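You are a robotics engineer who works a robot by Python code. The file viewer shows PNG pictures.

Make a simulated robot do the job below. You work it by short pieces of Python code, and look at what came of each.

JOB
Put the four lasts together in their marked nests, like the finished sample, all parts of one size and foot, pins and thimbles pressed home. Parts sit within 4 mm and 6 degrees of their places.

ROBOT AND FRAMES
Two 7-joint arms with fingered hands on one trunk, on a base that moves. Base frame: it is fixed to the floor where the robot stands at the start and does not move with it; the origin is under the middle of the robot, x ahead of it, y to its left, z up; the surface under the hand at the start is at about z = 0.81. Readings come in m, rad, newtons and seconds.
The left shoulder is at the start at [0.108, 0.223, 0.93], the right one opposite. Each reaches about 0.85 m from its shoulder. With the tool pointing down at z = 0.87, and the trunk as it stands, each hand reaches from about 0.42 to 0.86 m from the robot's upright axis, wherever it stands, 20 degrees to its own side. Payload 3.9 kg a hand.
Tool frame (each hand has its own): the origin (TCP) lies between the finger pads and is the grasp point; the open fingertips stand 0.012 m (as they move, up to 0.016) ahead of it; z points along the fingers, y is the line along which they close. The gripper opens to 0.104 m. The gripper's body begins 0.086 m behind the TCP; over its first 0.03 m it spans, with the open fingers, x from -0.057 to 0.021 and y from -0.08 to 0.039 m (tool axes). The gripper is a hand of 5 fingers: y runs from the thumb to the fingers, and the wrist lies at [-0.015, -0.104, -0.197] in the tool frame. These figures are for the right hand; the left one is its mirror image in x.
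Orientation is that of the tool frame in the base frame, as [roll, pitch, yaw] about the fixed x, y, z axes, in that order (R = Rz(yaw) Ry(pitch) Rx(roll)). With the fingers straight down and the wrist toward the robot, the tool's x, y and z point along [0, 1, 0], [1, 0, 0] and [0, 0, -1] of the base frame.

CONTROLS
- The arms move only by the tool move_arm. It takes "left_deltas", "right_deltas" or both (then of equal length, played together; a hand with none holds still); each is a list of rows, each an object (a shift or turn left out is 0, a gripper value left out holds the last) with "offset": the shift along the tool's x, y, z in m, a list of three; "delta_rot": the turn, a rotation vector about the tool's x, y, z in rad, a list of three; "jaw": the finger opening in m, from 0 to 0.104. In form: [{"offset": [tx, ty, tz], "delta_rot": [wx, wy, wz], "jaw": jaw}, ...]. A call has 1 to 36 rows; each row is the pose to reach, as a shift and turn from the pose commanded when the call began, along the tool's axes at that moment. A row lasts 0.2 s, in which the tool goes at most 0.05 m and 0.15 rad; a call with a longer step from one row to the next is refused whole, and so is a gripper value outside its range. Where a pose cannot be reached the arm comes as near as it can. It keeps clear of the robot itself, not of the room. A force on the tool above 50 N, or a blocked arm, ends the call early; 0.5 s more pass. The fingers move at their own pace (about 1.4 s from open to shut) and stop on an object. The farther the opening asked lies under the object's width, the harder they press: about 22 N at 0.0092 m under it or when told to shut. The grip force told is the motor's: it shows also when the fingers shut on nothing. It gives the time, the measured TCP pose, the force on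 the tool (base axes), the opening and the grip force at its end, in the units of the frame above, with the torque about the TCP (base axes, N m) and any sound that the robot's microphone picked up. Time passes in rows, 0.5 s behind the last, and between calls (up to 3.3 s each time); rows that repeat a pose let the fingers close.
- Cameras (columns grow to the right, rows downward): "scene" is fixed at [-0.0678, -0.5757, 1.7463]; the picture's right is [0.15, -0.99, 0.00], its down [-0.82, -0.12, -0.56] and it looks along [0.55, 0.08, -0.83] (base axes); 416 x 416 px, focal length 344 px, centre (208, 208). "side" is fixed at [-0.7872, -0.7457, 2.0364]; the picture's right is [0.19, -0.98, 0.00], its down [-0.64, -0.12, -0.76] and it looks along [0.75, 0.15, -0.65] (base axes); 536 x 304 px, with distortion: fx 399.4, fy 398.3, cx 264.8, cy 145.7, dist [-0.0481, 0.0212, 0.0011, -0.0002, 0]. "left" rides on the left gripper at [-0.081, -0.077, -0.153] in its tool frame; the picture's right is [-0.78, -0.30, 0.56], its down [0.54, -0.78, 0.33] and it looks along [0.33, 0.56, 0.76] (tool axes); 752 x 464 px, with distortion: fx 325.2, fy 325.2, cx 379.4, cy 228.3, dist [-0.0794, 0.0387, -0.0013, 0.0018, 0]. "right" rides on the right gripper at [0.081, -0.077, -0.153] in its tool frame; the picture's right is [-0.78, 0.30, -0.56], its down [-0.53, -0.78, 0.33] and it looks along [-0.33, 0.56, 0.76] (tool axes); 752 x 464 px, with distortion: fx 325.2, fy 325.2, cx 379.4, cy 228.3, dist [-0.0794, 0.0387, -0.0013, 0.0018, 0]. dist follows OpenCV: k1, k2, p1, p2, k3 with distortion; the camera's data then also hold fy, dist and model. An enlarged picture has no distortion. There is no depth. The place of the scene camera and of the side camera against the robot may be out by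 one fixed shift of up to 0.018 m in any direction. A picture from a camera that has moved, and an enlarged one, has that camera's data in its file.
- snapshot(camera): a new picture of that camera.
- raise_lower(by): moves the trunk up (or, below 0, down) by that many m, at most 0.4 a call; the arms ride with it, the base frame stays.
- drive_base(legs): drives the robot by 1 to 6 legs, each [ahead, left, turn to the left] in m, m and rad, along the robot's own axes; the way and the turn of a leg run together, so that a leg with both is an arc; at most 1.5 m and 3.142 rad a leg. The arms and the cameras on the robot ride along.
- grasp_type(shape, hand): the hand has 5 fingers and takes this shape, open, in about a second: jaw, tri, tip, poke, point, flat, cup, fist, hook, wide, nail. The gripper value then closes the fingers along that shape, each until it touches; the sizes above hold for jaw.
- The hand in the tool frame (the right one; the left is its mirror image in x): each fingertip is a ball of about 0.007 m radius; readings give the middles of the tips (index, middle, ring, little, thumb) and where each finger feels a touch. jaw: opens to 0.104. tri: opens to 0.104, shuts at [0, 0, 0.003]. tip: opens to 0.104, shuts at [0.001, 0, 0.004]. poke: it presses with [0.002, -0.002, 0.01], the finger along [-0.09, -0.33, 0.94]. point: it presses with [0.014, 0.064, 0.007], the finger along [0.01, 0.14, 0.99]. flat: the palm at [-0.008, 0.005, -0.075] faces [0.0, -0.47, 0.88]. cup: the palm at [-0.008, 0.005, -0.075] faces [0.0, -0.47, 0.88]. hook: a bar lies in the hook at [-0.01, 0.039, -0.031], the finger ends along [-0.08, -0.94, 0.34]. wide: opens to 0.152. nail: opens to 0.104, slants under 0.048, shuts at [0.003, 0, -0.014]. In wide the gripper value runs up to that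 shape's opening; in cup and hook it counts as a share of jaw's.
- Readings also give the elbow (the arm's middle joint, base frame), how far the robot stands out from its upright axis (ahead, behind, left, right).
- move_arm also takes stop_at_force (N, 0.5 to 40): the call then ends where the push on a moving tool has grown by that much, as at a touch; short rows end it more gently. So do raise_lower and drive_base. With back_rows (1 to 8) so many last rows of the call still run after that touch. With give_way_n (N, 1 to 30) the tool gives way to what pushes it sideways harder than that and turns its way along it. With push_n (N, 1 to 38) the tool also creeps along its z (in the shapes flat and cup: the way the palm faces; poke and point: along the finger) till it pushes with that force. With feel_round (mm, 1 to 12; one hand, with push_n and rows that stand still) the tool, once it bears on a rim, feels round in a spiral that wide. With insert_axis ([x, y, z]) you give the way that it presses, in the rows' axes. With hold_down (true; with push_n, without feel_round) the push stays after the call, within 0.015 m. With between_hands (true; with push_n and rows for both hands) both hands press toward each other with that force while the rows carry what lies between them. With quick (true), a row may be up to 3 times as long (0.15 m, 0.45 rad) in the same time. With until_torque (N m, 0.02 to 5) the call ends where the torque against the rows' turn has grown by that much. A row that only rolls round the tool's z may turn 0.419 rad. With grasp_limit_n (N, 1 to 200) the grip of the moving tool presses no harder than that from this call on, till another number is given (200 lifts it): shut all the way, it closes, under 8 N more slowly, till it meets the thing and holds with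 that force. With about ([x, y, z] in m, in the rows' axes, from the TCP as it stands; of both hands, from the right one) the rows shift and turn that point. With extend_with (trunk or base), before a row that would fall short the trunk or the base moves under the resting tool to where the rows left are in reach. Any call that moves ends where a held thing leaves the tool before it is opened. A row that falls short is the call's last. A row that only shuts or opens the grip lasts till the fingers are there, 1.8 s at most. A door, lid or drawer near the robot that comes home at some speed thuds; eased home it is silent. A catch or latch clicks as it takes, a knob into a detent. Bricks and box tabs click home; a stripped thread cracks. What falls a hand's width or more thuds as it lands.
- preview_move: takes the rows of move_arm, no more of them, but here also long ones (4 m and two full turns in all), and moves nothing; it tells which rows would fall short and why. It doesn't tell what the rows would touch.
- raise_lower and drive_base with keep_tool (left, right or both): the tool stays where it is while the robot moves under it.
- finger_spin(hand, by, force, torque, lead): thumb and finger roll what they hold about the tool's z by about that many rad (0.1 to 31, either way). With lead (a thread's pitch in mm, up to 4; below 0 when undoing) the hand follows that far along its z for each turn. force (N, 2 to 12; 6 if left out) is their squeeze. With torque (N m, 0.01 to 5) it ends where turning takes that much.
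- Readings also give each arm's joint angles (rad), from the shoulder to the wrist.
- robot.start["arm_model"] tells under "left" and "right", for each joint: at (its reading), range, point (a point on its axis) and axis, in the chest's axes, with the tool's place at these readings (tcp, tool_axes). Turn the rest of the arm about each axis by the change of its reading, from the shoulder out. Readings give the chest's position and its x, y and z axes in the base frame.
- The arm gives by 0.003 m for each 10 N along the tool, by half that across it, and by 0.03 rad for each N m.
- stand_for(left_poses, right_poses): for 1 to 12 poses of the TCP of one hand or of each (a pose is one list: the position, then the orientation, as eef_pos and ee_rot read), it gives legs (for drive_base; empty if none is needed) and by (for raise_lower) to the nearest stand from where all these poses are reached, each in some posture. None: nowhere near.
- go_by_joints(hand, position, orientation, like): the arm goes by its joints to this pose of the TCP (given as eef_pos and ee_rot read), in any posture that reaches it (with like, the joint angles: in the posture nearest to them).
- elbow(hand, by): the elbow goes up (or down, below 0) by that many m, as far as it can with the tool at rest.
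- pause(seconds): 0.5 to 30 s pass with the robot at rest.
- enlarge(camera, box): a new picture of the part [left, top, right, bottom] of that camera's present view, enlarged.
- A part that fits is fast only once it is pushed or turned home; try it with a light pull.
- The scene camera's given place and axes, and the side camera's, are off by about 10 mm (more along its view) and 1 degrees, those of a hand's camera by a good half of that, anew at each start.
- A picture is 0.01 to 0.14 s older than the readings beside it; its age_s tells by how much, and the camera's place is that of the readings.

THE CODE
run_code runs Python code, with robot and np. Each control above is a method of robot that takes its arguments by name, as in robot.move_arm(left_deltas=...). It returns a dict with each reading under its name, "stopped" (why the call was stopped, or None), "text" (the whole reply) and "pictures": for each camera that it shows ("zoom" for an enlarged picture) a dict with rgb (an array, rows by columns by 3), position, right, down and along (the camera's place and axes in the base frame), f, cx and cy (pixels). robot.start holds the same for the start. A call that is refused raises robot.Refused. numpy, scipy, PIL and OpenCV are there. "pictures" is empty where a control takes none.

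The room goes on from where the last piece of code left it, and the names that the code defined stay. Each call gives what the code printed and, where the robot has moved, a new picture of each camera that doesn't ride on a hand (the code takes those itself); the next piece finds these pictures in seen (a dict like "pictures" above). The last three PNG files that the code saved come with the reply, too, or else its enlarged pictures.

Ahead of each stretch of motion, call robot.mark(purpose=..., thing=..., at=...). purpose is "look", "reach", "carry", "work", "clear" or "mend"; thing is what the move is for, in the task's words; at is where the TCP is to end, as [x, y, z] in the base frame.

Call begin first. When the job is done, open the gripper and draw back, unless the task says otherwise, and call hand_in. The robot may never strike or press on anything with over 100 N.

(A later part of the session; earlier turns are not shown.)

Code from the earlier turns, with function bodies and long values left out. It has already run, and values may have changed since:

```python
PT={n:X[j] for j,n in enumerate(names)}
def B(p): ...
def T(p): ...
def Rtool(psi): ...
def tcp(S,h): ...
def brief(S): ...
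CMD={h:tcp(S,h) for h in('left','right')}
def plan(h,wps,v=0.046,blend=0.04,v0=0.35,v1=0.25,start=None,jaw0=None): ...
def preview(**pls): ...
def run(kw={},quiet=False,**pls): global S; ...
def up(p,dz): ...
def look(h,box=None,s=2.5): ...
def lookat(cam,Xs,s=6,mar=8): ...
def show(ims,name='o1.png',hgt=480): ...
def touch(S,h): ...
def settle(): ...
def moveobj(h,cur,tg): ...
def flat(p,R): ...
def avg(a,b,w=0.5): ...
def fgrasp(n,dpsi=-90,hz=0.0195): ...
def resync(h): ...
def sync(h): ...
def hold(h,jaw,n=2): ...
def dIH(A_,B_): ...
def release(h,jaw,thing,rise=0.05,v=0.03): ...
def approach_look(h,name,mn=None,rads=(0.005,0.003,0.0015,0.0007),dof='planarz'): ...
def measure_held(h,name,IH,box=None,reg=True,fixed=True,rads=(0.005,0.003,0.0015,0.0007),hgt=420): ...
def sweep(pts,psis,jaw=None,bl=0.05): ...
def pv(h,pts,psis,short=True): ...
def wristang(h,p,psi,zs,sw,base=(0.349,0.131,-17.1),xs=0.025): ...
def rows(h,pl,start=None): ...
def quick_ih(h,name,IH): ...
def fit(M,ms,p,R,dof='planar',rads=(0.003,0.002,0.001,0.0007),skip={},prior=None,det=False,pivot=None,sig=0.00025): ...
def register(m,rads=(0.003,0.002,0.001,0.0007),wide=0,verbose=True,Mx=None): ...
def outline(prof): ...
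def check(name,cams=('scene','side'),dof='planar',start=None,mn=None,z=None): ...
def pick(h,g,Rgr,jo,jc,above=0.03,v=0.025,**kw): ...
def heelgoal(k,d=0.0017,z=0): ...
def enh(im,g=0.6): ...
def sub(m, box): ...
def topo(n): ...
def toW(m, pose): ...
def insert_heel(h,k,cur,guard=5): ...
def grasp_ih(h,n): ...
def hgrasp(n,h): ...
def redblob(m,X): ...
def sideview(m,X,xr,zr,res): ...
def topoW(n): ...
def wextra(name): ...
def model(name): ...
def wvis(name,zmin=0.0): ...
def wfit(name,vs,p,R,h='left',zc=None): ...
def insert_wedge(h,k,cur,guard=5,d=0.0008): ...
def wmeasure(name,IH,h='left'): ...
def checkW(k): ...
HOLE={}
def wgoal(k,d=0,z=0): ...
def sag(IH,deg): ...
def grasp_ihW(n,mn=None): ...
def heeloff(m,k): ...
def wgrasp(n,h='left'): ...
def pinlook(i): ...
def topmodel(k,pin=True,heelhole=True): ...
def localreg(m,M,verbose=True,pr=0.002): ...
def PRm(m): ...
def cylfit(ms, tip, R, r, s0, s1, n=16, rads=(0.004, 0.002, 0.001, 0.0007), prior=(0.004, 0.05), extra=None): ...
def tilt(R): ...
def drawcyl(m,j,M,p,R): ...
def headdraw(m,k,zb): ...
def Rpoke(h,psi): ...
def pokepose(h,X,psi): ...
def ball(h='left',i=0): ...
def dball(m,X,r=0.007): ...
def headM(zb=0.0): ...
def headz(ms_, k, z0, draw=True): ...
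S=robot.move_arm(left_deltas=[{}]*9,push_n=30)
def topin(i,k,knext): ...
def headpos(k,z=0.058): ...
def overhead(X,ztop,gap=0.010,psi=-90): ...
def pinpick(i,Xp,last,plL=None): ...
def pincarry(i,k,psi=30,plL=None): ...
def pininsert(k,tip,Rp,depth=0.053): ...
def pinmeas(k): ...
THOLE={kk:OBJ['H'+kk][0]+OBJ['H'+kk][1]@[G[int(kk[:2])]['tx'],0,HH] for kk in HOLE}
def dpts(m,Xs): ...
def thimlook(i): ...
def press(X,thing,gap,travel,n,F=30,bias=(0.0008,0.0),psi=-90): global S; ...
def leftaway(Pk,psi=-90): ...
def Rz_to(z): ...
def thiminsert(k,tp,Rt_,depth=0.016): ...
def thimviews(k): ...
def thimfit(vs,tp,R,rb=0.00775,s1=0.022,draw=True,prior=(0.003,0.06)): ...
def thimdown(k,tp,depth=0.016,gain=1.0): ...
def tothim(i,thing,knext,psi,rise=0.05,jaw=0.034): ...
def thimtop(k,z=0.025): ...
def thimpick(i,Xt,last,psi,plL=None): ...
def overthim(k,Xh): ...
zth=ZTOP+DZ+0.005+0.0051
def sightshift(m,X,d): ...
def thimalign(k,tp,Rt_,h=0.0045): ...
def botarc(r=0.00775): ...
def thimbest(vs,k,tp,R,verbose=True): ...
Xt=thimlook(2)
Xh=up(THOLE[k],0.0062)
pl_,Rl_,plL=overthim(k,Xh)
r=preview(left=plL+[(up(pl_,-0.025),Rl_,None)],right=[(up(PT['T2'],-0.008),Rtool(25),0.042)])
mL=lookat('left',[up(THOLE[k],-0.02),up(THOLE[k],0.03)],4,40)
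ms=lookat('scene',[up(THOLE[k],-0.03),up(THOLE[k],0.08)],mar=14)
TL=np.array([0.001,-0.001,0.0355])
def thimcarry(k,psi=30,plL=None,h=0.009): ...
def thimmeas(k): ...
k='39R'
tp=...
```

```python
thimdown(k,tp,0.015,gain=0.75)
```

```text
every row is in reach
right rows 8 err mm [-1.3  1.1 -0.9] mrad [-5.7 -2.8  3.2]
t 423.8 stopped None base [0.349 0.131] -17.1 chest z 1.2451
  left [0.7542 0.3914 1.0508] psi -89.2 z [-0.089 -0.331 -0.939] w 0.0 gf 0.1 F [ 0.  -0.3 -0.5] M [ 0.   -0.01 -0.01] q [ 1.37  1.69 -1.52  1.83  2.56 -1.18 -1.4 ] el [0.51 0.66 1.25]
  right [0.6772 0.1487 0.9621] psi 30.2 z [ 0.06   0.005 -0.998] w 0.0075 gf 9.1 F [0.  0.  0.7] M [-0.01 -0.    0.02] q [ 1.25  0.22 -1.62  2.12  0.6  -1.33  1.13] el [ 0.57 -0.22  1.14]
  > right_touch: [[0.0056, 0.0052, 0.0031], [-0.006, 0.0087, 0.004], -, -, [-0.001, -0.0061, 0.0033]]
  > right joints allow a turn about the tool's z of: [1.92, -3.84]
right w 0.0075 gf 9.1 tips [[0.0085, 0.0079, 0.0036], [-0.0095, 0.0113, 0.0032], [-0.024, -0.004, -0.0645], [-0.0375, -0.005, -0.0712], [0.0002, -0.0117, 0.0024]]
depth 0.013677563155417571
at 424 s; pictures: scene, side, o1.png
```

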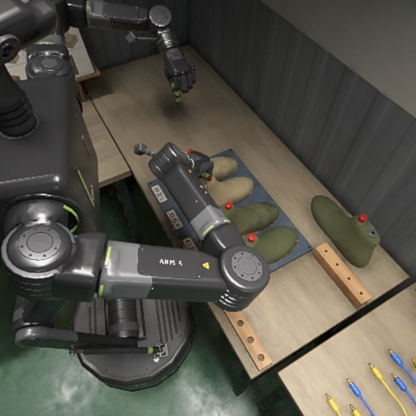

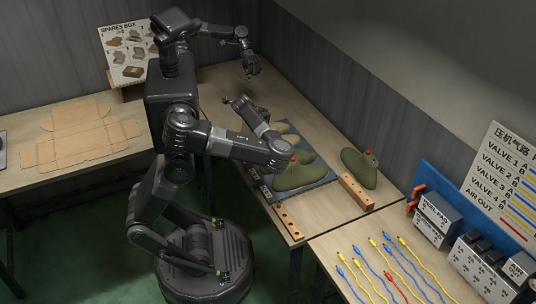

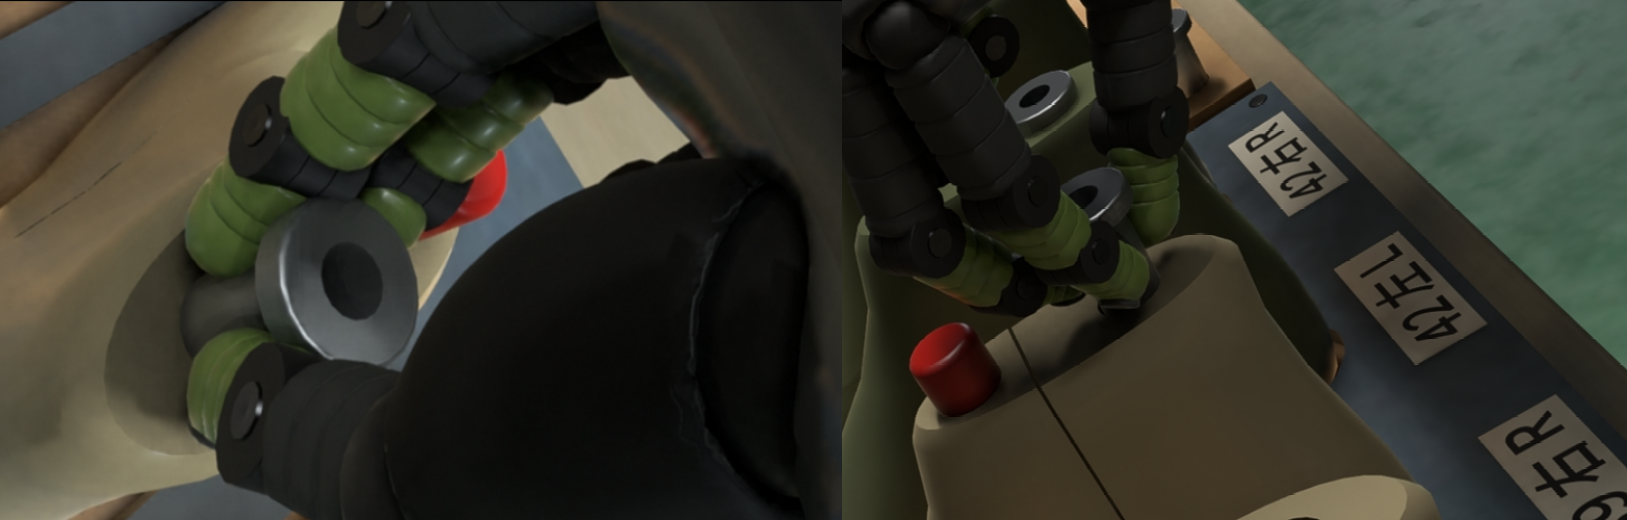

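```python
tothim(1,'thimble for last 39 R','39L',22); Xt=thimlook(1); Xh=thimtop('39R',0.0062)
```

```text
preview {'right': 12} every row is in reach
right fingertips at the last pose, as now bent (base frame): [[0.257, -0.597, 0.881], [0.248, -0.613, 0.881], [0.213, -0.611, 0.94], [0.207, -0.62, 0.947], [0.21, -0.58, 0.882]]
right rows 12 err mm [ 0.1  0.6 -0.6] mrad [-6.7  3.3  0.3]
t 429.2 stopped None base [0.349 0.131] -17.1 chest z 1.2458
  left [0.7534 0.3902 1.0526] psi -89.2 z [-0.09  -0.329 -0.94 ] w 0.0 gf 0.1 F [-0.8 -0.2 -0.4] M [ 0.    0.02 -0.04] q [ 1.38  1.69 -1.54  1.82  2.56 -1.18 -1.4 ] el [0.51 0.66 1.25]
  right [ 0.611  -0.1778  0.8844] psi 22.0 z [-0.003 -0.007 -1.   ] w 0.0414 gf 0.1 F [ 0.2 -0.5  0. ] M [ 0.03  0.02 -0.01] q [ 1.06  1.28 -1.62  2.23  0.75 -0.66  0.56] el [ 0.3  -0.41  1.19]
  > right joints allow a turn about the tool's z of: [2.269, -3.665]
thimble by hand cam [ 0.6101 -0.1781  0.8475] world [ 0.6109 -0.1784  0.846 ] 0.8308696746826172
   left shift [-0.5  1.1 -1.6] [(33, 37)]
   scene shift [-0.1 -0.1 -0. ] [(37, 38)]
thimble top off hole [-0.2072 -0.3377  6.1834] 3
at 429 s; pictures: scene, side, o1.png, o2.png
```

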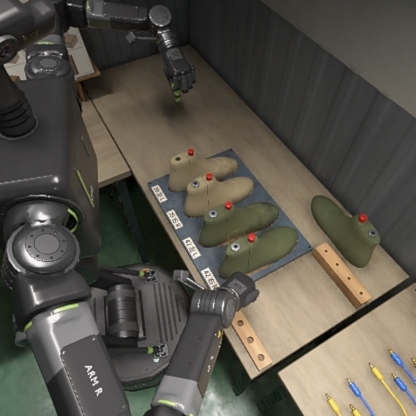

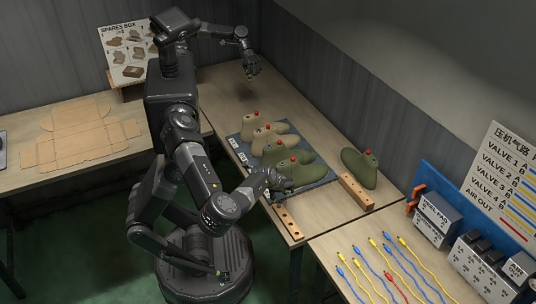

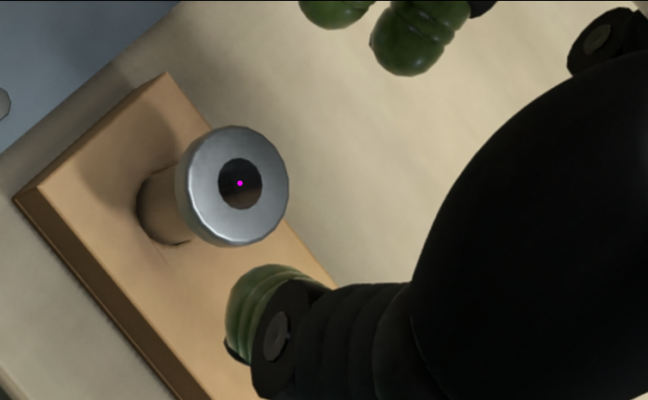

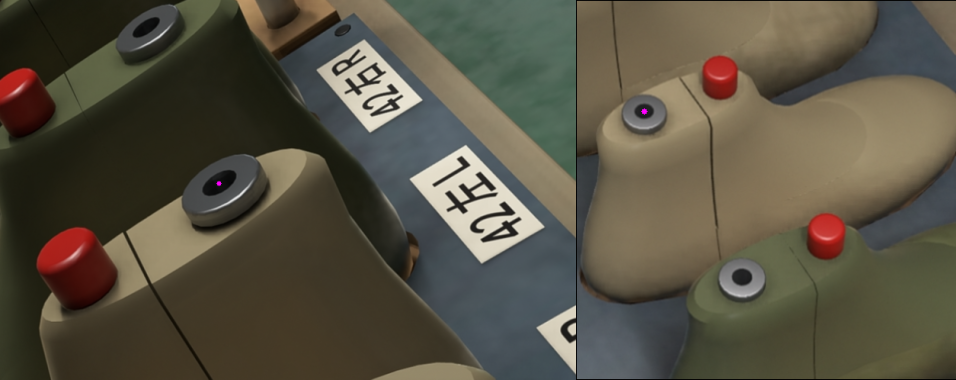

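```python
k='39R'; pl_,Rl_,plL=overthim(k,Xh); print(len(plL))
r=preview(left=plL+[(up(pl_,-0.025),Rl_,None)],right=[(up(PT['T1'],-0.008),Rtool(22),0.042)])
if 'every row' in r['text']:
    thimpick(1,Xt,'39 L',22,plL); print('ball',T(ball())-T(Xh))
    settle(); m_=look('right',[260,200,480,380],3); mL=lookat('left',[up(THOLE[k],-0.02),up(THOLE[k],0.04),up(HOLE[k],0.02)],3,50); ms=lookat('scene',[up(THOLE[k],-0.02),up(THOLE[k],0.08)],mar=14); show([m_,mL,ms],hgt=420)
```

```text
9
preview {'left': 10, 'right': 10} every row is in reach
left fingertips at the last pose, as now bent (base frame): [[0.535, -0.449, 0.944], [0.561, -0.448, 0.989], [0.575, -0.458, 0.994], [0.585, -0.466, 0.999], [0.549, -0.437, 0.985]]
right fingertips at the last pose, as now bent (base frame): [[0.261, -0.6, 0.834], [0.252, -0.615, 0.834], [0.213, -0.611, 0.893], [0.206, -0.62, 0.9], [0.205, -0.578, 0.835]]
right rows 12 err mm [ 1.2 -0.5  0.7] mrad [-6.7  3.3  0.3]
left rows 12 err mm [0.7 0.  0.8] mrad [ 1.  -1.1 -2.7]
t 432.9 stopped None base [0.349 0.131] -17.1 chest z 1.2447
  left [0.6836 0.1525 0.9712] psi -89.2 z [-0.09  -0.329 -0.94 ] w 0.0 gf 0.0 F [-0.5  0.2  0.2] M [-0.02 -0.01 -0.01] q [ 1.37  1.23 -1.8   2.23  1.91 -0.39 -0.69] el [0.64 0.59 1.21]
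  right [ 0.6121 -0.179   0.8391] psi 22.0 z [-0.003 -0.007 -1.   ] w 0.0074 gf 10.8 F [ 0.4  0.5 -0.5] M [-0.01 -0.01  0.03] q [ 0.95  1.22 -1.63  2.13  0.61 -0.58  0.62] el [ 0.31 -0.4   1.17]
  > left_mean force: [0.34, -0.06, -0.03]
  > right_mean force: [0.44, -0.31, 0.0]
  > right_touch: [[0.0063, 0.008, 0.0019], [-0.0063, 0.0054, 0.0035], -, -, [0.0001, -0.0082, -0.0002]]
  > left joints allow a turn about the tool's z of: [3.316, 0.0]
  > right joints allow a turn about the tool's z of: [2.269, -0.175]
right w 0.0074 gf 10.8 tips [[0.0091, 0.0106, 0.0043], [-0.0087, 0.0089, 0.0031], [-0.0245, -0.0068, -0.0629], [-0.0359, -0.0068, -0.0683], [-0.0008, -0.013, 0.0029]]
ball [0.0008 0.0029 0.0212]
at 433 s; pictures: scene, side, o1.png
```

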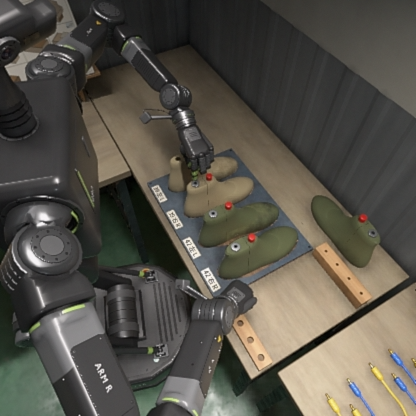

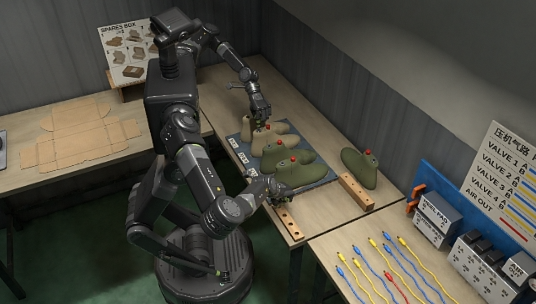

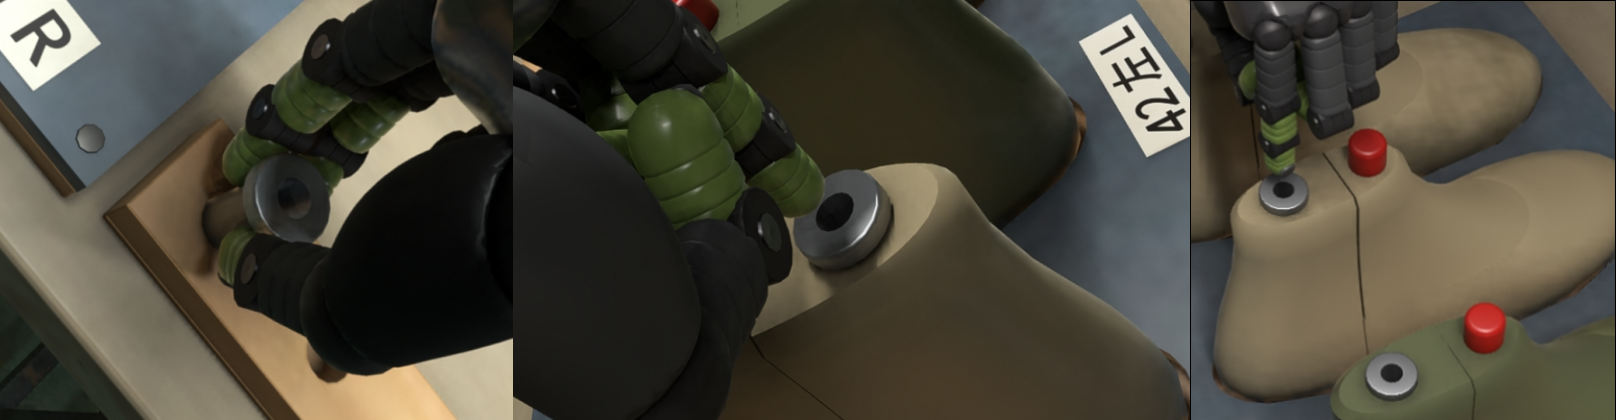

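```python
press(np.r_[THOLE[k][:2],zth],'thimble for last 39 R',0.013,0.0015,9,bias=(0.0,-0.001))
settle(); mL=lookat('left',[up(THOLE[k],-0.02),up(THOLE[k],0.03)],4,40); ms=lookat('scene',[up(THOLE[k],-0.03),up(THOLE[k],0.08)],mar=14); show([mL,ms],hgt=420)
```

```text
t 434.8 stopped None base [0.349 0.131] -17.1 chest z 1.2443
  left [0.6823 0.15   0.9548] psi -89.3 z [-0.08  -0.343 -0.936] w 0.0 gf 0.0 F [-1.9  1.1 30.4] M [-0.07  0.03  0.02] q [ 1.3   1.21 -1.79  2.2   1.93 -0.35 -0.76] el [0.64 0.59 1.2 ]
  right [ 0.6096 -0.1803  0.8398] psi 22.1 z [ 0.002 -0.004 -1.   ] w 0.009 gf 12.8 F [ 1.  -0.   0.4] M [-0.02 -0.05  0.  ] q [ 0.95  1.22 -1.63  2.13  0.61 -0.58  0.62] el [ 0.31 -0.4   1.17]
  > left_mean force: [0.08, 1.46, 28.56]
  > left_touch: [[0.0005, -0.0003, 0.0049], -, -, -, -]
  > right_mean force: [0.59, -0.71, -0.22]
  > right_touch: [[0.0047, 0.008, 0.0031], [-0.0059, 0.006, 0.004], -, -, [-0.0015, -0.0087, 0.0004]]
  > left joints allow a turn about the tool's z of: [3.316, 0.0]
  > heard: snap
ball [-0.      0.0007 -0.0026]
at 435 s; pictures: scene, side, o1.png
```

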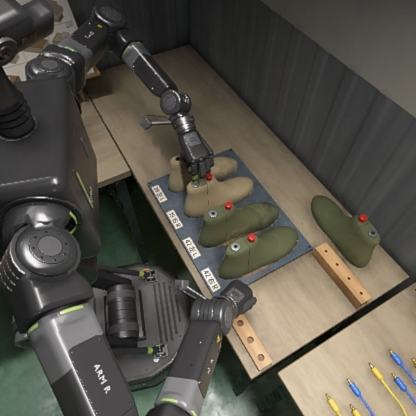

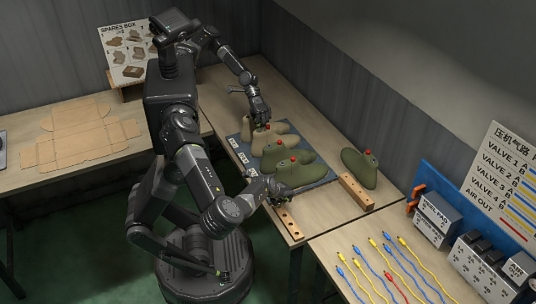

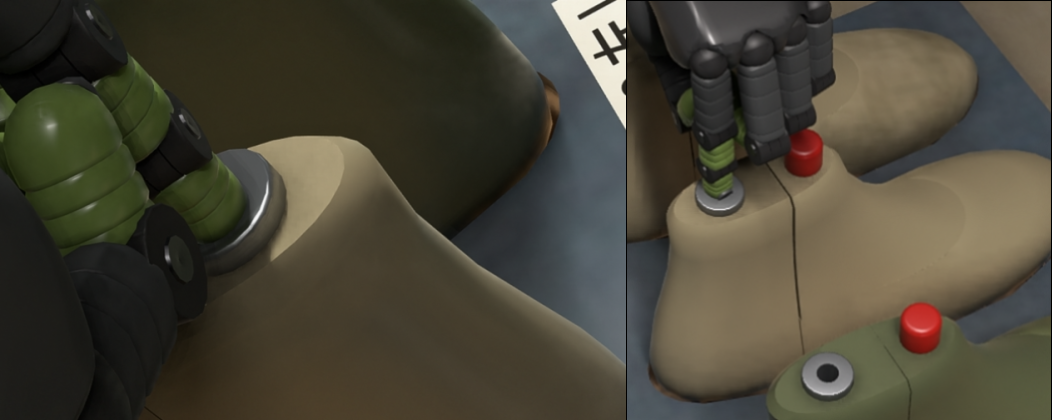

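```python
k='39L'
p0,R0=CMD['right']; wr=[(up(p0,0.18),R0,0.0),(up(THOLE['39R'],0.08),Rtool(30),0.0),(up(THOLE[k],0.07),Rtool(30),0.0),(up(THOLE[k],0.018),Rtool(30),0.0)]
wl=[(up(tcp(S,'left')[0],0.05),CMD['left'][1],None)]+[(B([0.755,0.50,1.07]),CMD['left'][1],None)]*3
r=robot.preview_move(right_deltas=rows('right',wr),left_deltas=rows('left',wl)); print(r['text'].split('\n')[0][:250])
if 'every row' in r['text'] and thimcarry(k,30,leftaway(B([0.755,0.50,1.07]))): tp,Rt_=thimmeas(k)
```

```text
every row is in reach
preview {'right': 19, 'left': 19} every row is in reach
left fingertips at the last pose, as now bent (base frame): [[0.855, -0.291, 1.062], [0.88, -0.291, 1.107], [0.894, -0.301, 1.112], [0.904, -0.309, 1.117], [0.868, -0.28, 1.103]]
right fingertips at the last pose, as now bent (base frame): [[0.633, -0.373, 0.981], [0.626, -0.39, 0.982], [0.605, -0.396, 1.051], [0.599, -0.406, 1.056], [0.61, -0.372, 0.982]]
right rows 19 err mm [-1.6 -0.6 -2.9] mrad [-4.2  2.7  1.1]
left rows 19 err mm [ 1.6  0.7 -6.3] mrad [ 0.  -0.1  0.4]
t 439.8 stopped None base [0.349 0.131] -17.1 chest z 1.247
  left [0.7566 0.5007 1.0637] psi -89.1 z [-0.09 -0.33 -0.94] w 0.0 gf 0.0 F [-0.   0.6  0.1] M [ 0.    0.02 -0.01] q [ 1.44  1.76 -1.56  1.54  2.59 -1.5  -1.56] el [0.49 0.67 1.25]
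  right [0.6773 0.261  0.9833] psi 30.1 z [ 0.055  0.006 -0.998] w 0.0084 gf 13.2 F [0.8 0.2 0.5] M [-0.    0.01  0.03] q [ 1.3  -0.15 -1.62  1.88  0.65 -1.41  1.23] el [ 0.61 -0.11  1.16]
  > right_touch: [[0.0056, 0.0072, 0.0024], [-0.0071, 0.0069, 0.0033], -, -, [-0.0005, -0.008, 0.0002]]
  > left joints allow a turn about the tool's z of: [1.047, -4.712]
  > right joints allow a turn about the tool's z of: [0.698, -2.094]
right w 0.0084 gf 13.2 tips [[0.0077, 0.0102, 0.0042], [-0.011, 0.0088, 0.0028], [-0.0249, -0.003, -0.0673], [-0.0363, -0.0048, -0.071], [-0.0009, -0.0118, 0.0029]]
   right shift [-0.1  2.2 -0.2] [(33, 41)]
   left shift [-2.8  0.8 -0.4] [(40, 51)]
by arm [-1.6626 -0.7495  6.1108]
bottom off [-0.9323  0.1125  6.4081] tilt [-1.0131  1.3498] [(27, 39), (45, 53)]
0.004 [-0.7  -0.19  6.41] [-1.59  1.74] [(44, 53), (48, 62)]
0.004 [-0.7  -0.19  6.42] [-1.59  1.74] [(44, 53), (48, 62)]
0.004 [-0.66 -0.18  6.4 ] [-1.63  1.7 ] [(43, 54), (46, 61)]
0.004 [-0.45 -0.08  6.36] [-1.84  1.51] [(47, 53), (41, 59)]
at 440 s; pictures: scene, side, o1.png
```

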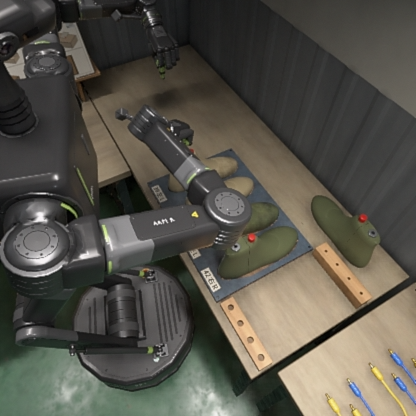

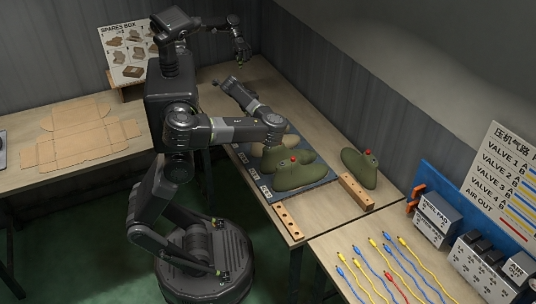

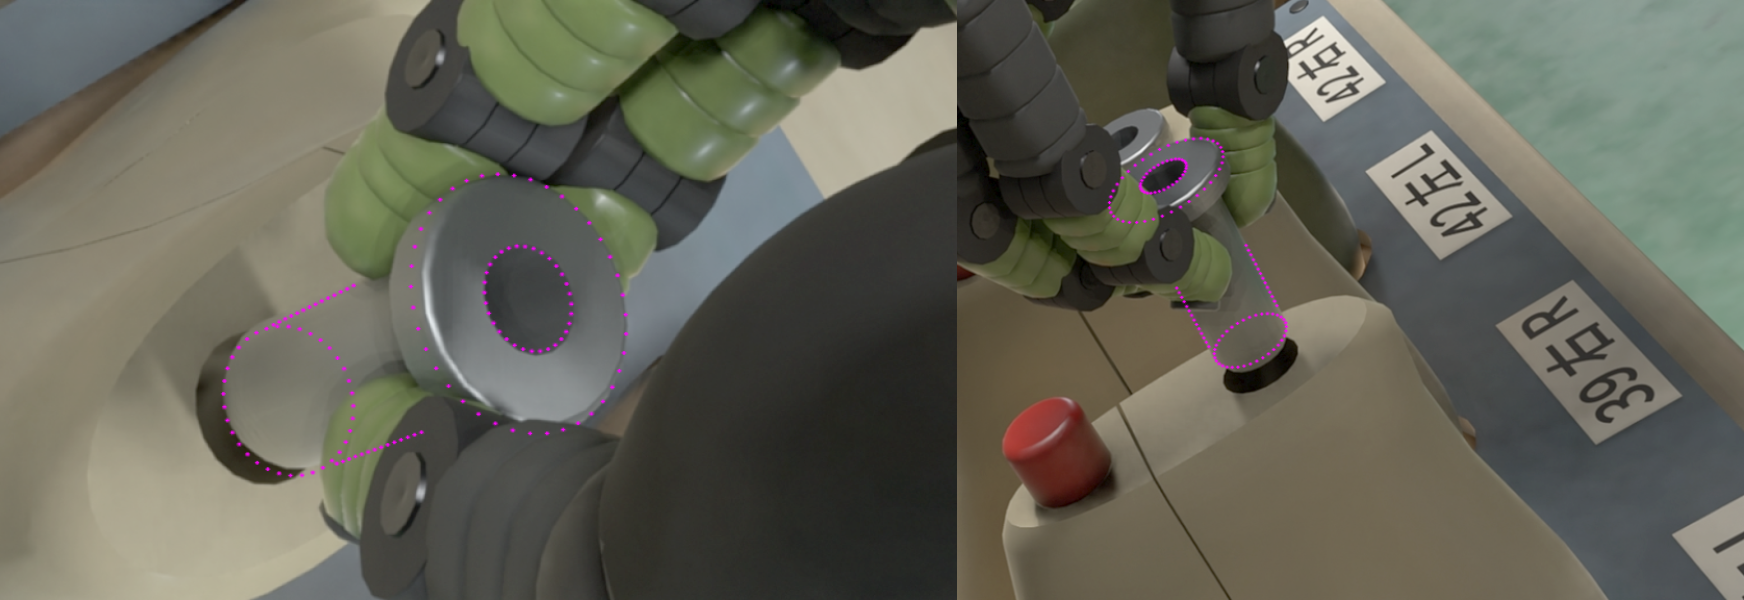

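```python
thimdown(k,tp,0.015,gain=0.6)
```

```text
every row is in reach
right rows 8 err mm [-1.9  1.7 14.2] mrad [-4.7  3.6  0.1]
t 441.4 stopped stopped in row 5 (right hand): the force on the tool changed by as much as was asked; the commanded pose now lies on the row's line, as far along as the tool got base [0.349 0.131] -17.1 chest z 1.246
  left [0.7559 0.5006 1.0635] psi -89.1 z [-0.09 -0.33 -0.94] w 0.0 gf 0.0 F [-0.2 -0.4 -0.3] M [-0.02 -0.02  0.02] q [ 1.44  1.76 -1.56  1.54  2.59 -1.5  -1.56] el [0.48 0.66 1.25]
  right [0.6775 0.2635 0.979 ] psi 30.0 z [ 0.054  0.006 -0.999] w 0.009 gf 12.8 F [ 0.5 -0.5  0.9] M [0.   0.04 0.  ] q [ 1.24 -0.15 -1.6   1.87  0.61 -1.44  1.18] el [ 0.6  -0.11  1.14]
  > right_touch: [[0.0047, 0.0059, 0.0034], [-0.0056, 0.0071, 0.0039], -, -, [-0.0015, -0.007, 0.0014]]
  > right joints allow a turn about the tool's z of: [0.698, -2.094]
  > stopped in row 5 (right hand): the force on the tool changed by as much as was asked; the commanded pose now lies on the row's line, as far along as the tool got
right w 0.009 gf 12.8 tips [[0.0084, 0.0086, 0.0033], [-0.011, 0.0088, 0.0028], [-0.0249, -0.003, -0.0673], [-0.0363, -0.0048, -0.071], [-0.0009, -0.0123, 0.0032]]
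depth -0.002113925711973108
at 441 s; pictures: scene, side, o1.png
```

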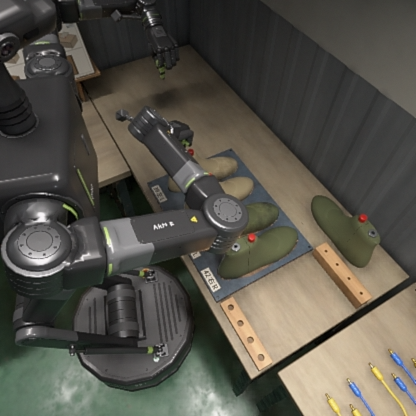

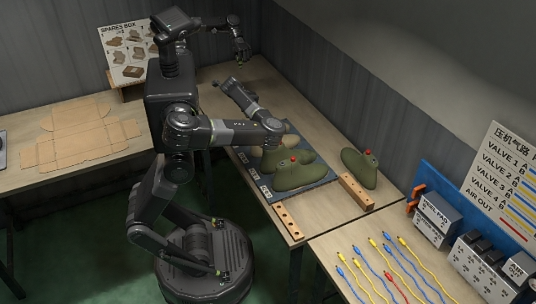

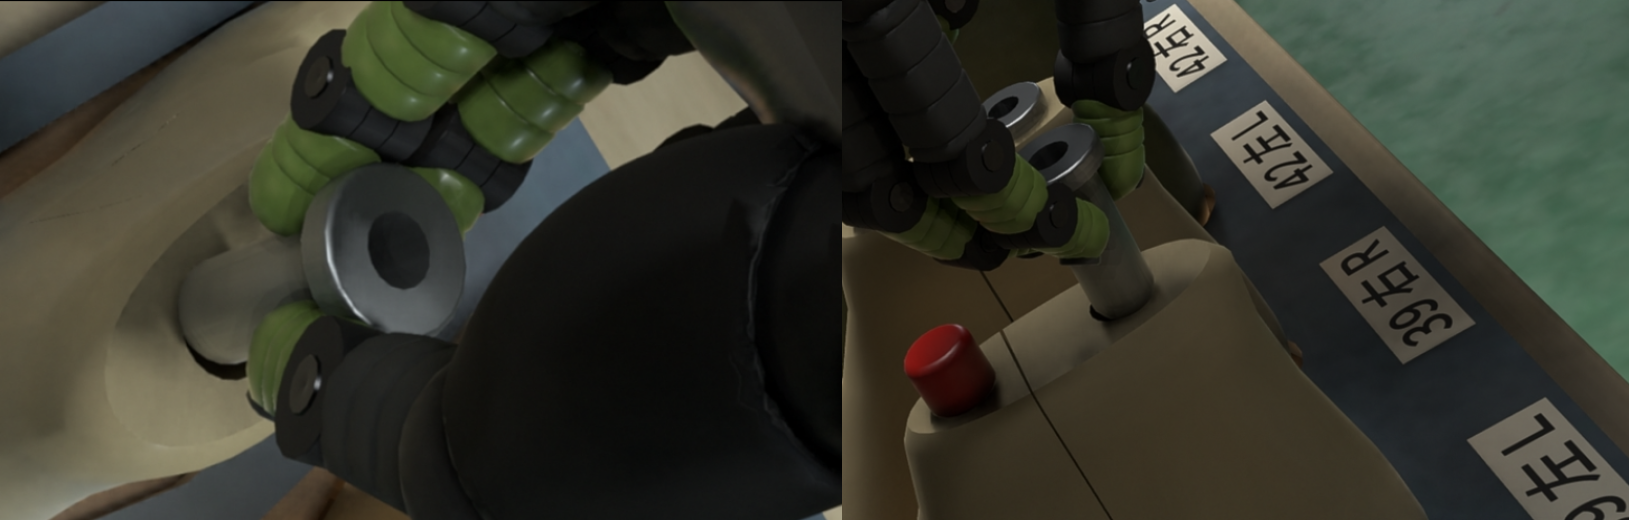

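```python
tp,Rt_=thimmeas(k)
```

```text
right shift [-0.8  1.5  0.7] [(29, 41)]
   left shift [-2.8  0.6 -0.4] [(34, 46)]
by arm [-1.5828  1.671   1.8101]
bottom off [-1.1268  2.7717  2.1652] tilt [-0.4888 -0.9514] [(18, 33), (41, 54)]
0.004 [-0.98  2.39  2.21] [-0.96 -0.45] [(28, 52), (54, 72)]
0.004 [-0.97  2.43  2.21] [-0.97 -0.52] [(28, 53), (53, 71)]
0 [-0.97  2.37  2.29] [-0.95 -0.08] [(24, 43), (57, 69)]
0.002 [-0.99  2.43  2.26] [-0.83 -0.38] [(29, 47), (50, 69)]
at 441 s; pictures: o1.png
```

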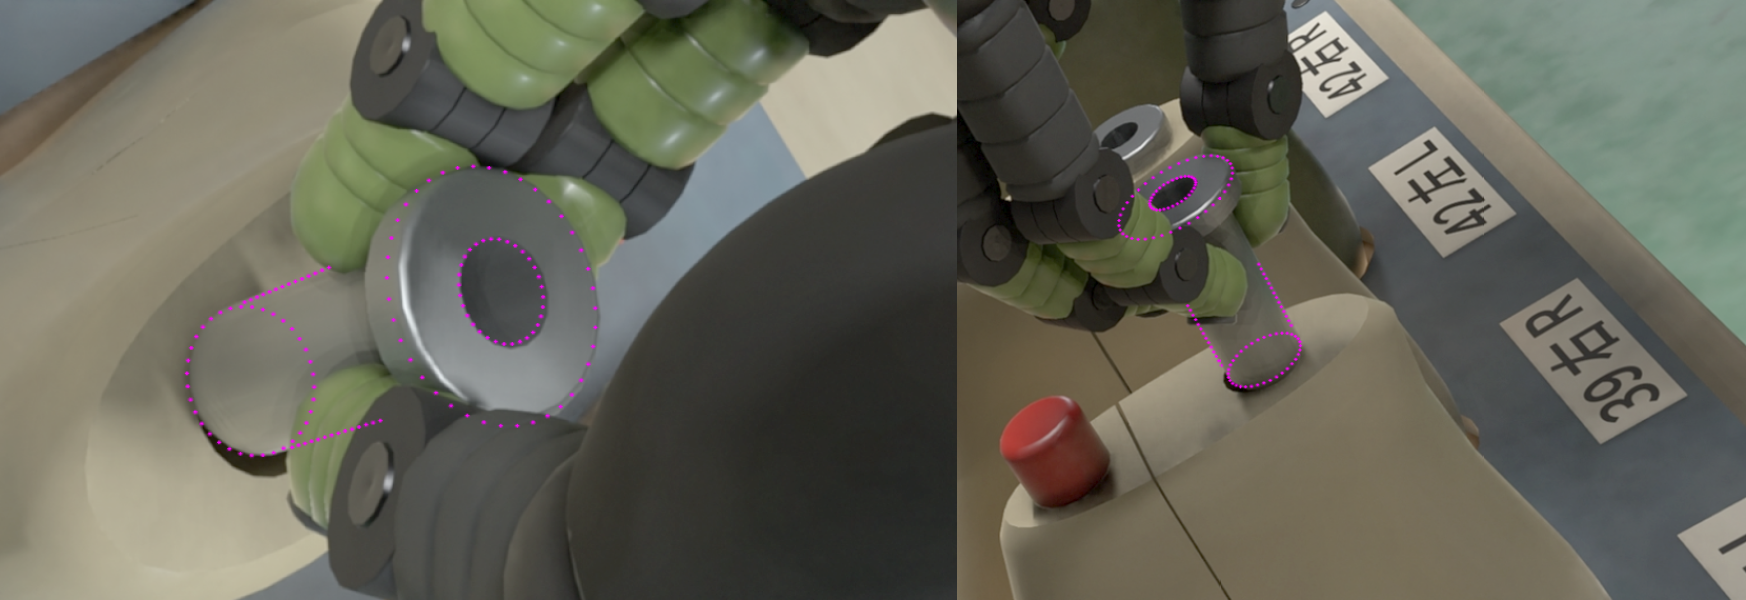

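```python
thimdown(k,tp,0.015,gain=1.0)
```

```text
every row is in reach
right rows 8 err mm [ 0.7 -0.4 -0.9] mrad [-0.4 -1.4 -1. ]
t 443.4 stopped None base [0.349 0.131] -17.1 chest z 1.2458
  left [0.7539 0.4994 1.0649] psi -89.1 z [-0.09 -0.33 -0.94] w 0.0 gf 0.3 F [ 0.7 -0.5  0. ] M [ 0.02 -0.02  0.02] q [ 1.44  1.76 -1.56  1.54  2.59 -1.5  -1.56] el [0.48 0.67 1.25]
  right [0.6791 0.2607 0.9609] psi 30.0 z [ 0.055  0.005 -0.998] w 0.009 gf 13.2 F [0.2 1.  0.5] M [-0.02  0.02  0.03] q [ 1.19 -0.13 -1.61  1.86  0.56 -1.42  1.16] el [ 0.6  -0.11  1.12]
  > right_touch: [[0.005, 0.0056, 0.0032], [-0.0066, 0.0063, 0.0035], -, -, [-0.0012, -0.0082, 0.0013]]
  > right joints allow a turn about the tool's z of: [0.698, -2.094]
right w 0.009 gf 13.2 tips [[0.0084, 0.0086, 0.0033], [-0.011, 0.0088, 0.0028], [-0.0249, -0.003, -0.0673], [-0.0363, -0.0048, -0.071], [-0.0009, -0.0122, 0.0024]]
depth 0.01588720496823226
at 443 s; pictures: scene, side, o1.png
```

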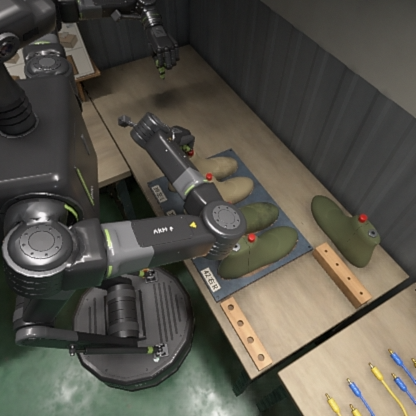

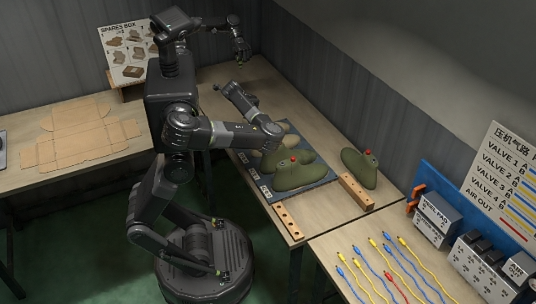

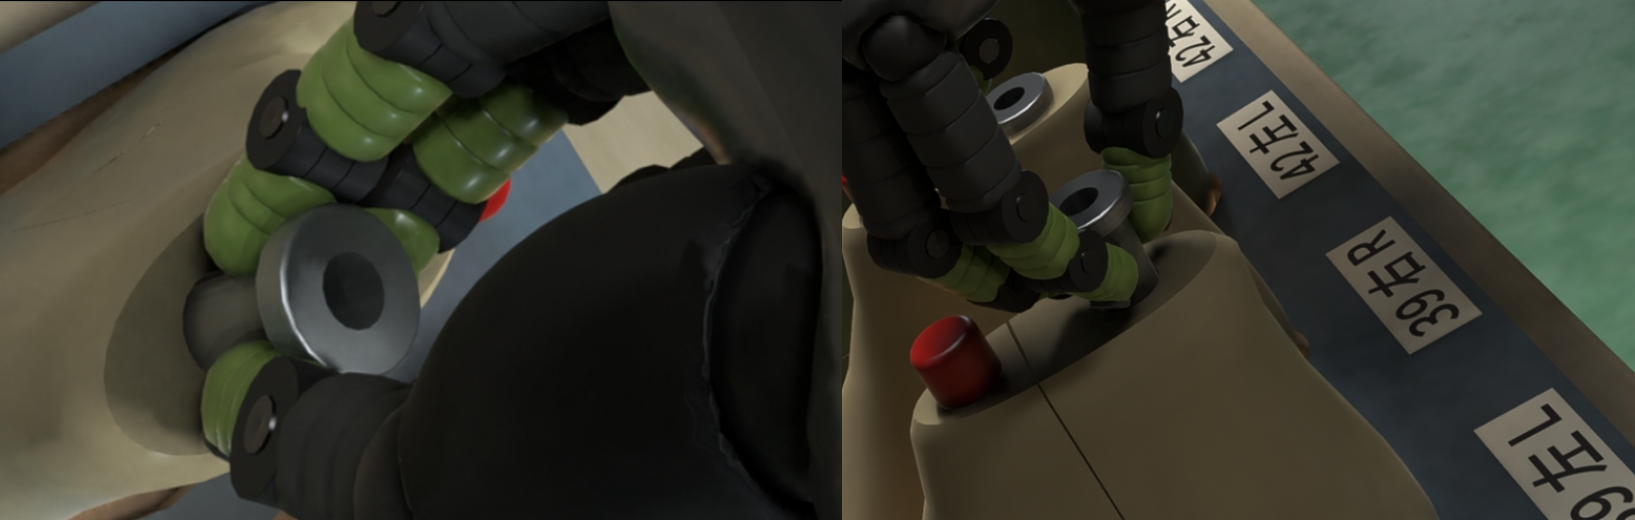

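```python
pr,Rr=CMD['right']; jaw=0.034
robot.mark(purpose='clear',thing='thimble for last 39 L',at=B([0.66,-0.30,1.07]).tolist())
run(quiet=True,right=[(pr,Rr,jaw),(up(pr,0.001),Rr,jaw),(up(pr,0.005),Rr,jaw),(up(pr,0.014),Rr,jaw),(up(pr,0.028),Rr,jaw)]); brief(S)
settle(); Xs=[up(THOLE[k],-0.012),up(THOLE[k],0.05),up(HOLE[k],0.0)]; show([lookat('right',Xs,4,40),lookat('left',Xs,5,25)],hgt=420)
```

```text
t 445.9 stopped None base [0.349 0.131] -17.1 chest z 1.2457
  left [0.7539 0.4995 1.0648] psi -89.1 z [-0.09 -0.33 -0.94] w 0.0 gf 0.1 F [-0.4 -0.6  0.7] M [-0.   -0.04  0.03] q [ 1.44  1.76 -1.56  1.54  2.59 -1.5  -1.56] el [0.48 0.67 1.25]
  right [0.6798 0.2595 0.9896] psi 30.1 z [ 0.055  0.005 -0.998] w 0.0349 gf 0.1 F [ 0.8 -0.3 -0.8] M [ 0.04  0.01 -0.03] q [ 1.23 -0.14 -1.55  1.88  0.61 -1.47  1.14] el [ 0.6  -0.11  1.14]
  > right joints allow a turn about the tool's z of: [0.698, -2.094]
at 446 s; pictures: scene, side, o1.png
```

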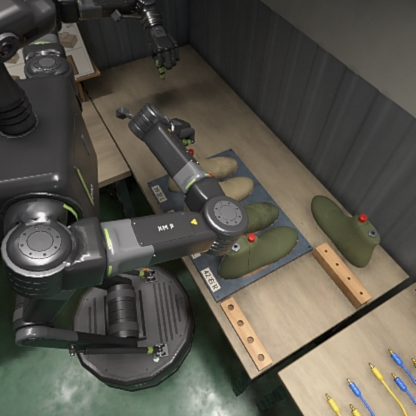

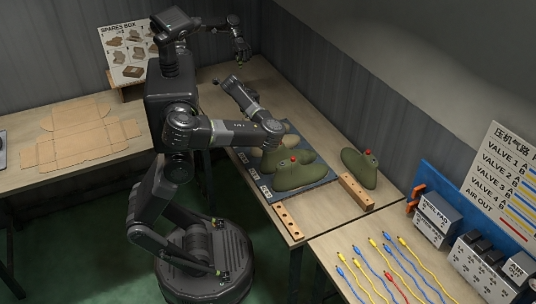

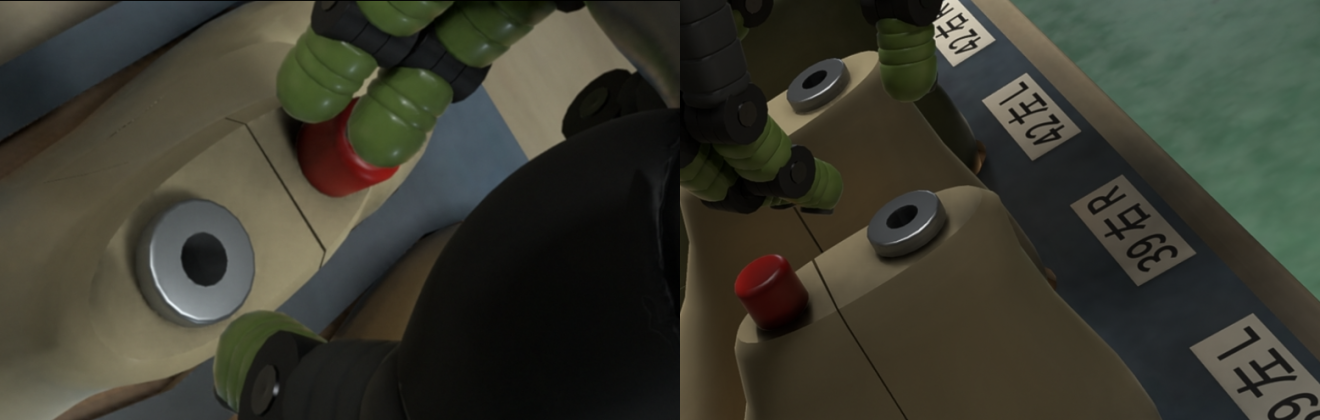

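```python
Xh=up(THOLE[k],0.0062); pl_,Rl_,plL=overthim(k,Xh); pr,Rr=CMD['right']
plR=plan('right',[(up(pr,0.045),Rr,0.06,0.03),(B([0.69,-0.05,1.06]),Rtool(25),0.08,0.08),(B([0.66,-0.32,1.07]),Rtool(15),0.104)],v0=0.7)
plL=[CMD['left']+(None,)]*max(0,len(plR)-len(plL)-2)+plL; print(len(plR),len(plL))
r=preview(left=plL+[(up(pl_,-0.02),Rl_,None)],right=plR)
if 'every row' in r['text']:
    robot.mark(purpose='reach',thing='thimble for last 39 L',at=pl_.tolist())
    run(left=plL,right=plR); print('ball',T(ball())-T(Xh))
    settle(); mL=lookat('left',[up(THOLE[k],-0.02),up(THOLE[k],0.04),up(HOLE[k],0.02)],3,50); ms=lookat('scene',[up(THOLE[k],-0.02),up(THOLE[k],0.08)],mar=14); show([mL,ms],hgt=420)
```

```text
16 14
preview {'left': 16, 'right': 16} every row is in reach
left fingertips at the last pose, as now bent (base frame): [[0.623, -0.375, 0.949], [0.648, -0.375, 0.994], [0.663, -0.385, 0.999], [0.673, -0.393, 1.004], [0.637, -0.365, 0.99]]
right fingertips at the last pose, as now bent (base frame): [[0.172, -0.728, 1.065], [0.163, -0.742, 1.064], [0.128, -0.736, 1.123], [0.121, -0.744, 1.13], [0.129, -0.705, 1.065]]
left rows 16 err mm [-1.1 -1.5 -0.3] mrad [ 2.  -0.1 -1.8]
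right rows 16 err mm [ 0.9 -0.7 -1. ] mrad [ 2.3 -8.3  6.4]
t 450.2 stopped None base [0.349 0.131] -17.1 chest z 1.2478
  left [0.681  0.265  0.9701] psi -89.2 z [-0.09  -0.328 -0.94 ] w 0.0 gf 0.0 F [-1.5 -0.1 -0.6] M [ 0.    0.   -0.01] q [ 1.22  1.57 -1.68  2.19  2.37 -0.62 -1.3 ] el [0.54 0.65 1.24]
  right [ 0.6609 -0.3207  1.069 ] psi 15.4 z [ 0.008  0.002 -1.   ] w 0.0967 gf 0.0 F [ 0.8 -0.1  0.2] M [ 0.03  0.02 -0.01] q [ 1.24  1.42 -1.14  1.95  1.59 -1.03 -0.05] el [ 0.26 -0.41  1.23]
  > left joints allow a turn about the tool's z of: [2.967, -0.349]
  > right joints allow a turn about the tool's z of: [2.793, -2.967]
ball [-0.0005  0.0017  0.0197]
at 452 s; pictures: scene, side, o1.png
```

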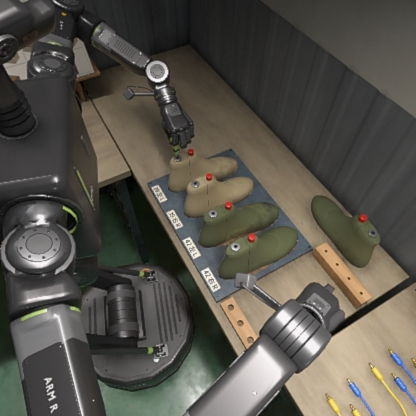

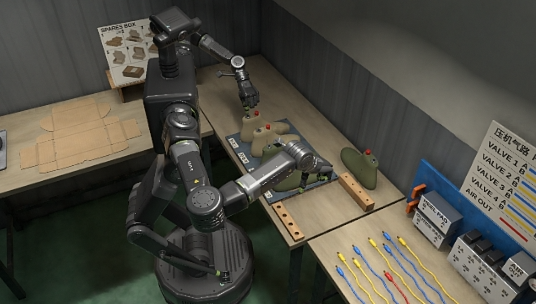

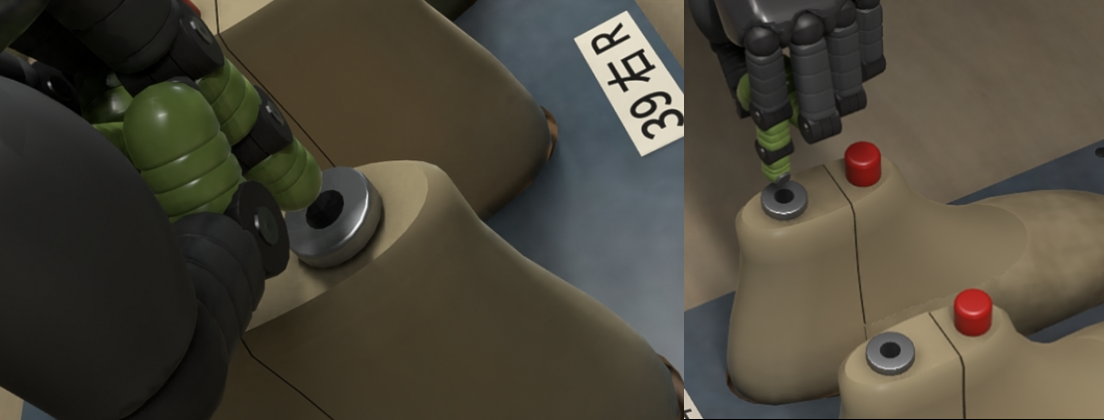

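```python
press(np.r_[THOLE[k][:2],zth],'thimble for last 39 L',0.012,0.0015,9,bias=(0.0,-0.001))
settle(); mL=lookat('left',[up(THOLE[k],-0.02),up(THOLE[k],0.03)],4,40); ms=lookat('scene',[up(THOLE[k],-0.03),up(THOLE[k],0.08)],mar=14); show([mL,ms],hgt=420)
```

```text
t 454.6 stopped None base [0.349 0.131] -17.1 chest z 1.2472
  left [0.6814 0.2643 0.9549] psi -88.9 z [-0.086 -0.34  -0.937] w 0.0 gf 0.0 F [-0.9  0.2 27.6] M [-0.03  0.02  0.06] q [ 1.17  1.54 -1.7   2.15  2.42 -0.59 -1.39] el [0.55 0.64 1.24]
  right [ 0.6595 -0.3209  1.0678] psi 15.4 z [ 0.009  0.004 -1.   ] w 0.0967 gf 0.1 F [ 0.2 -0.3 -0.2] M [-0.03 -0.02 -0.01] q [ 1.24  1.41 -1.14  1.95  1.59 -1.03 -0.05] el [ 0.27 -0.41  1.24]
  > left_mean force: [-0.34, 0.32, 28.47]
  > left_touch: [[-0.0011, 0.0011, 0.0051], -, -, -, -]
  > right_mean force: [-0.2, -0.1, -0.12]
  > left joints allow a turn about the tool's z of: [2.967, -0.349]
  > heard: snap
ball [-0.0007 -0.0001 -0.0021]
at 456 s; pictures: scene, side, o1.png
```

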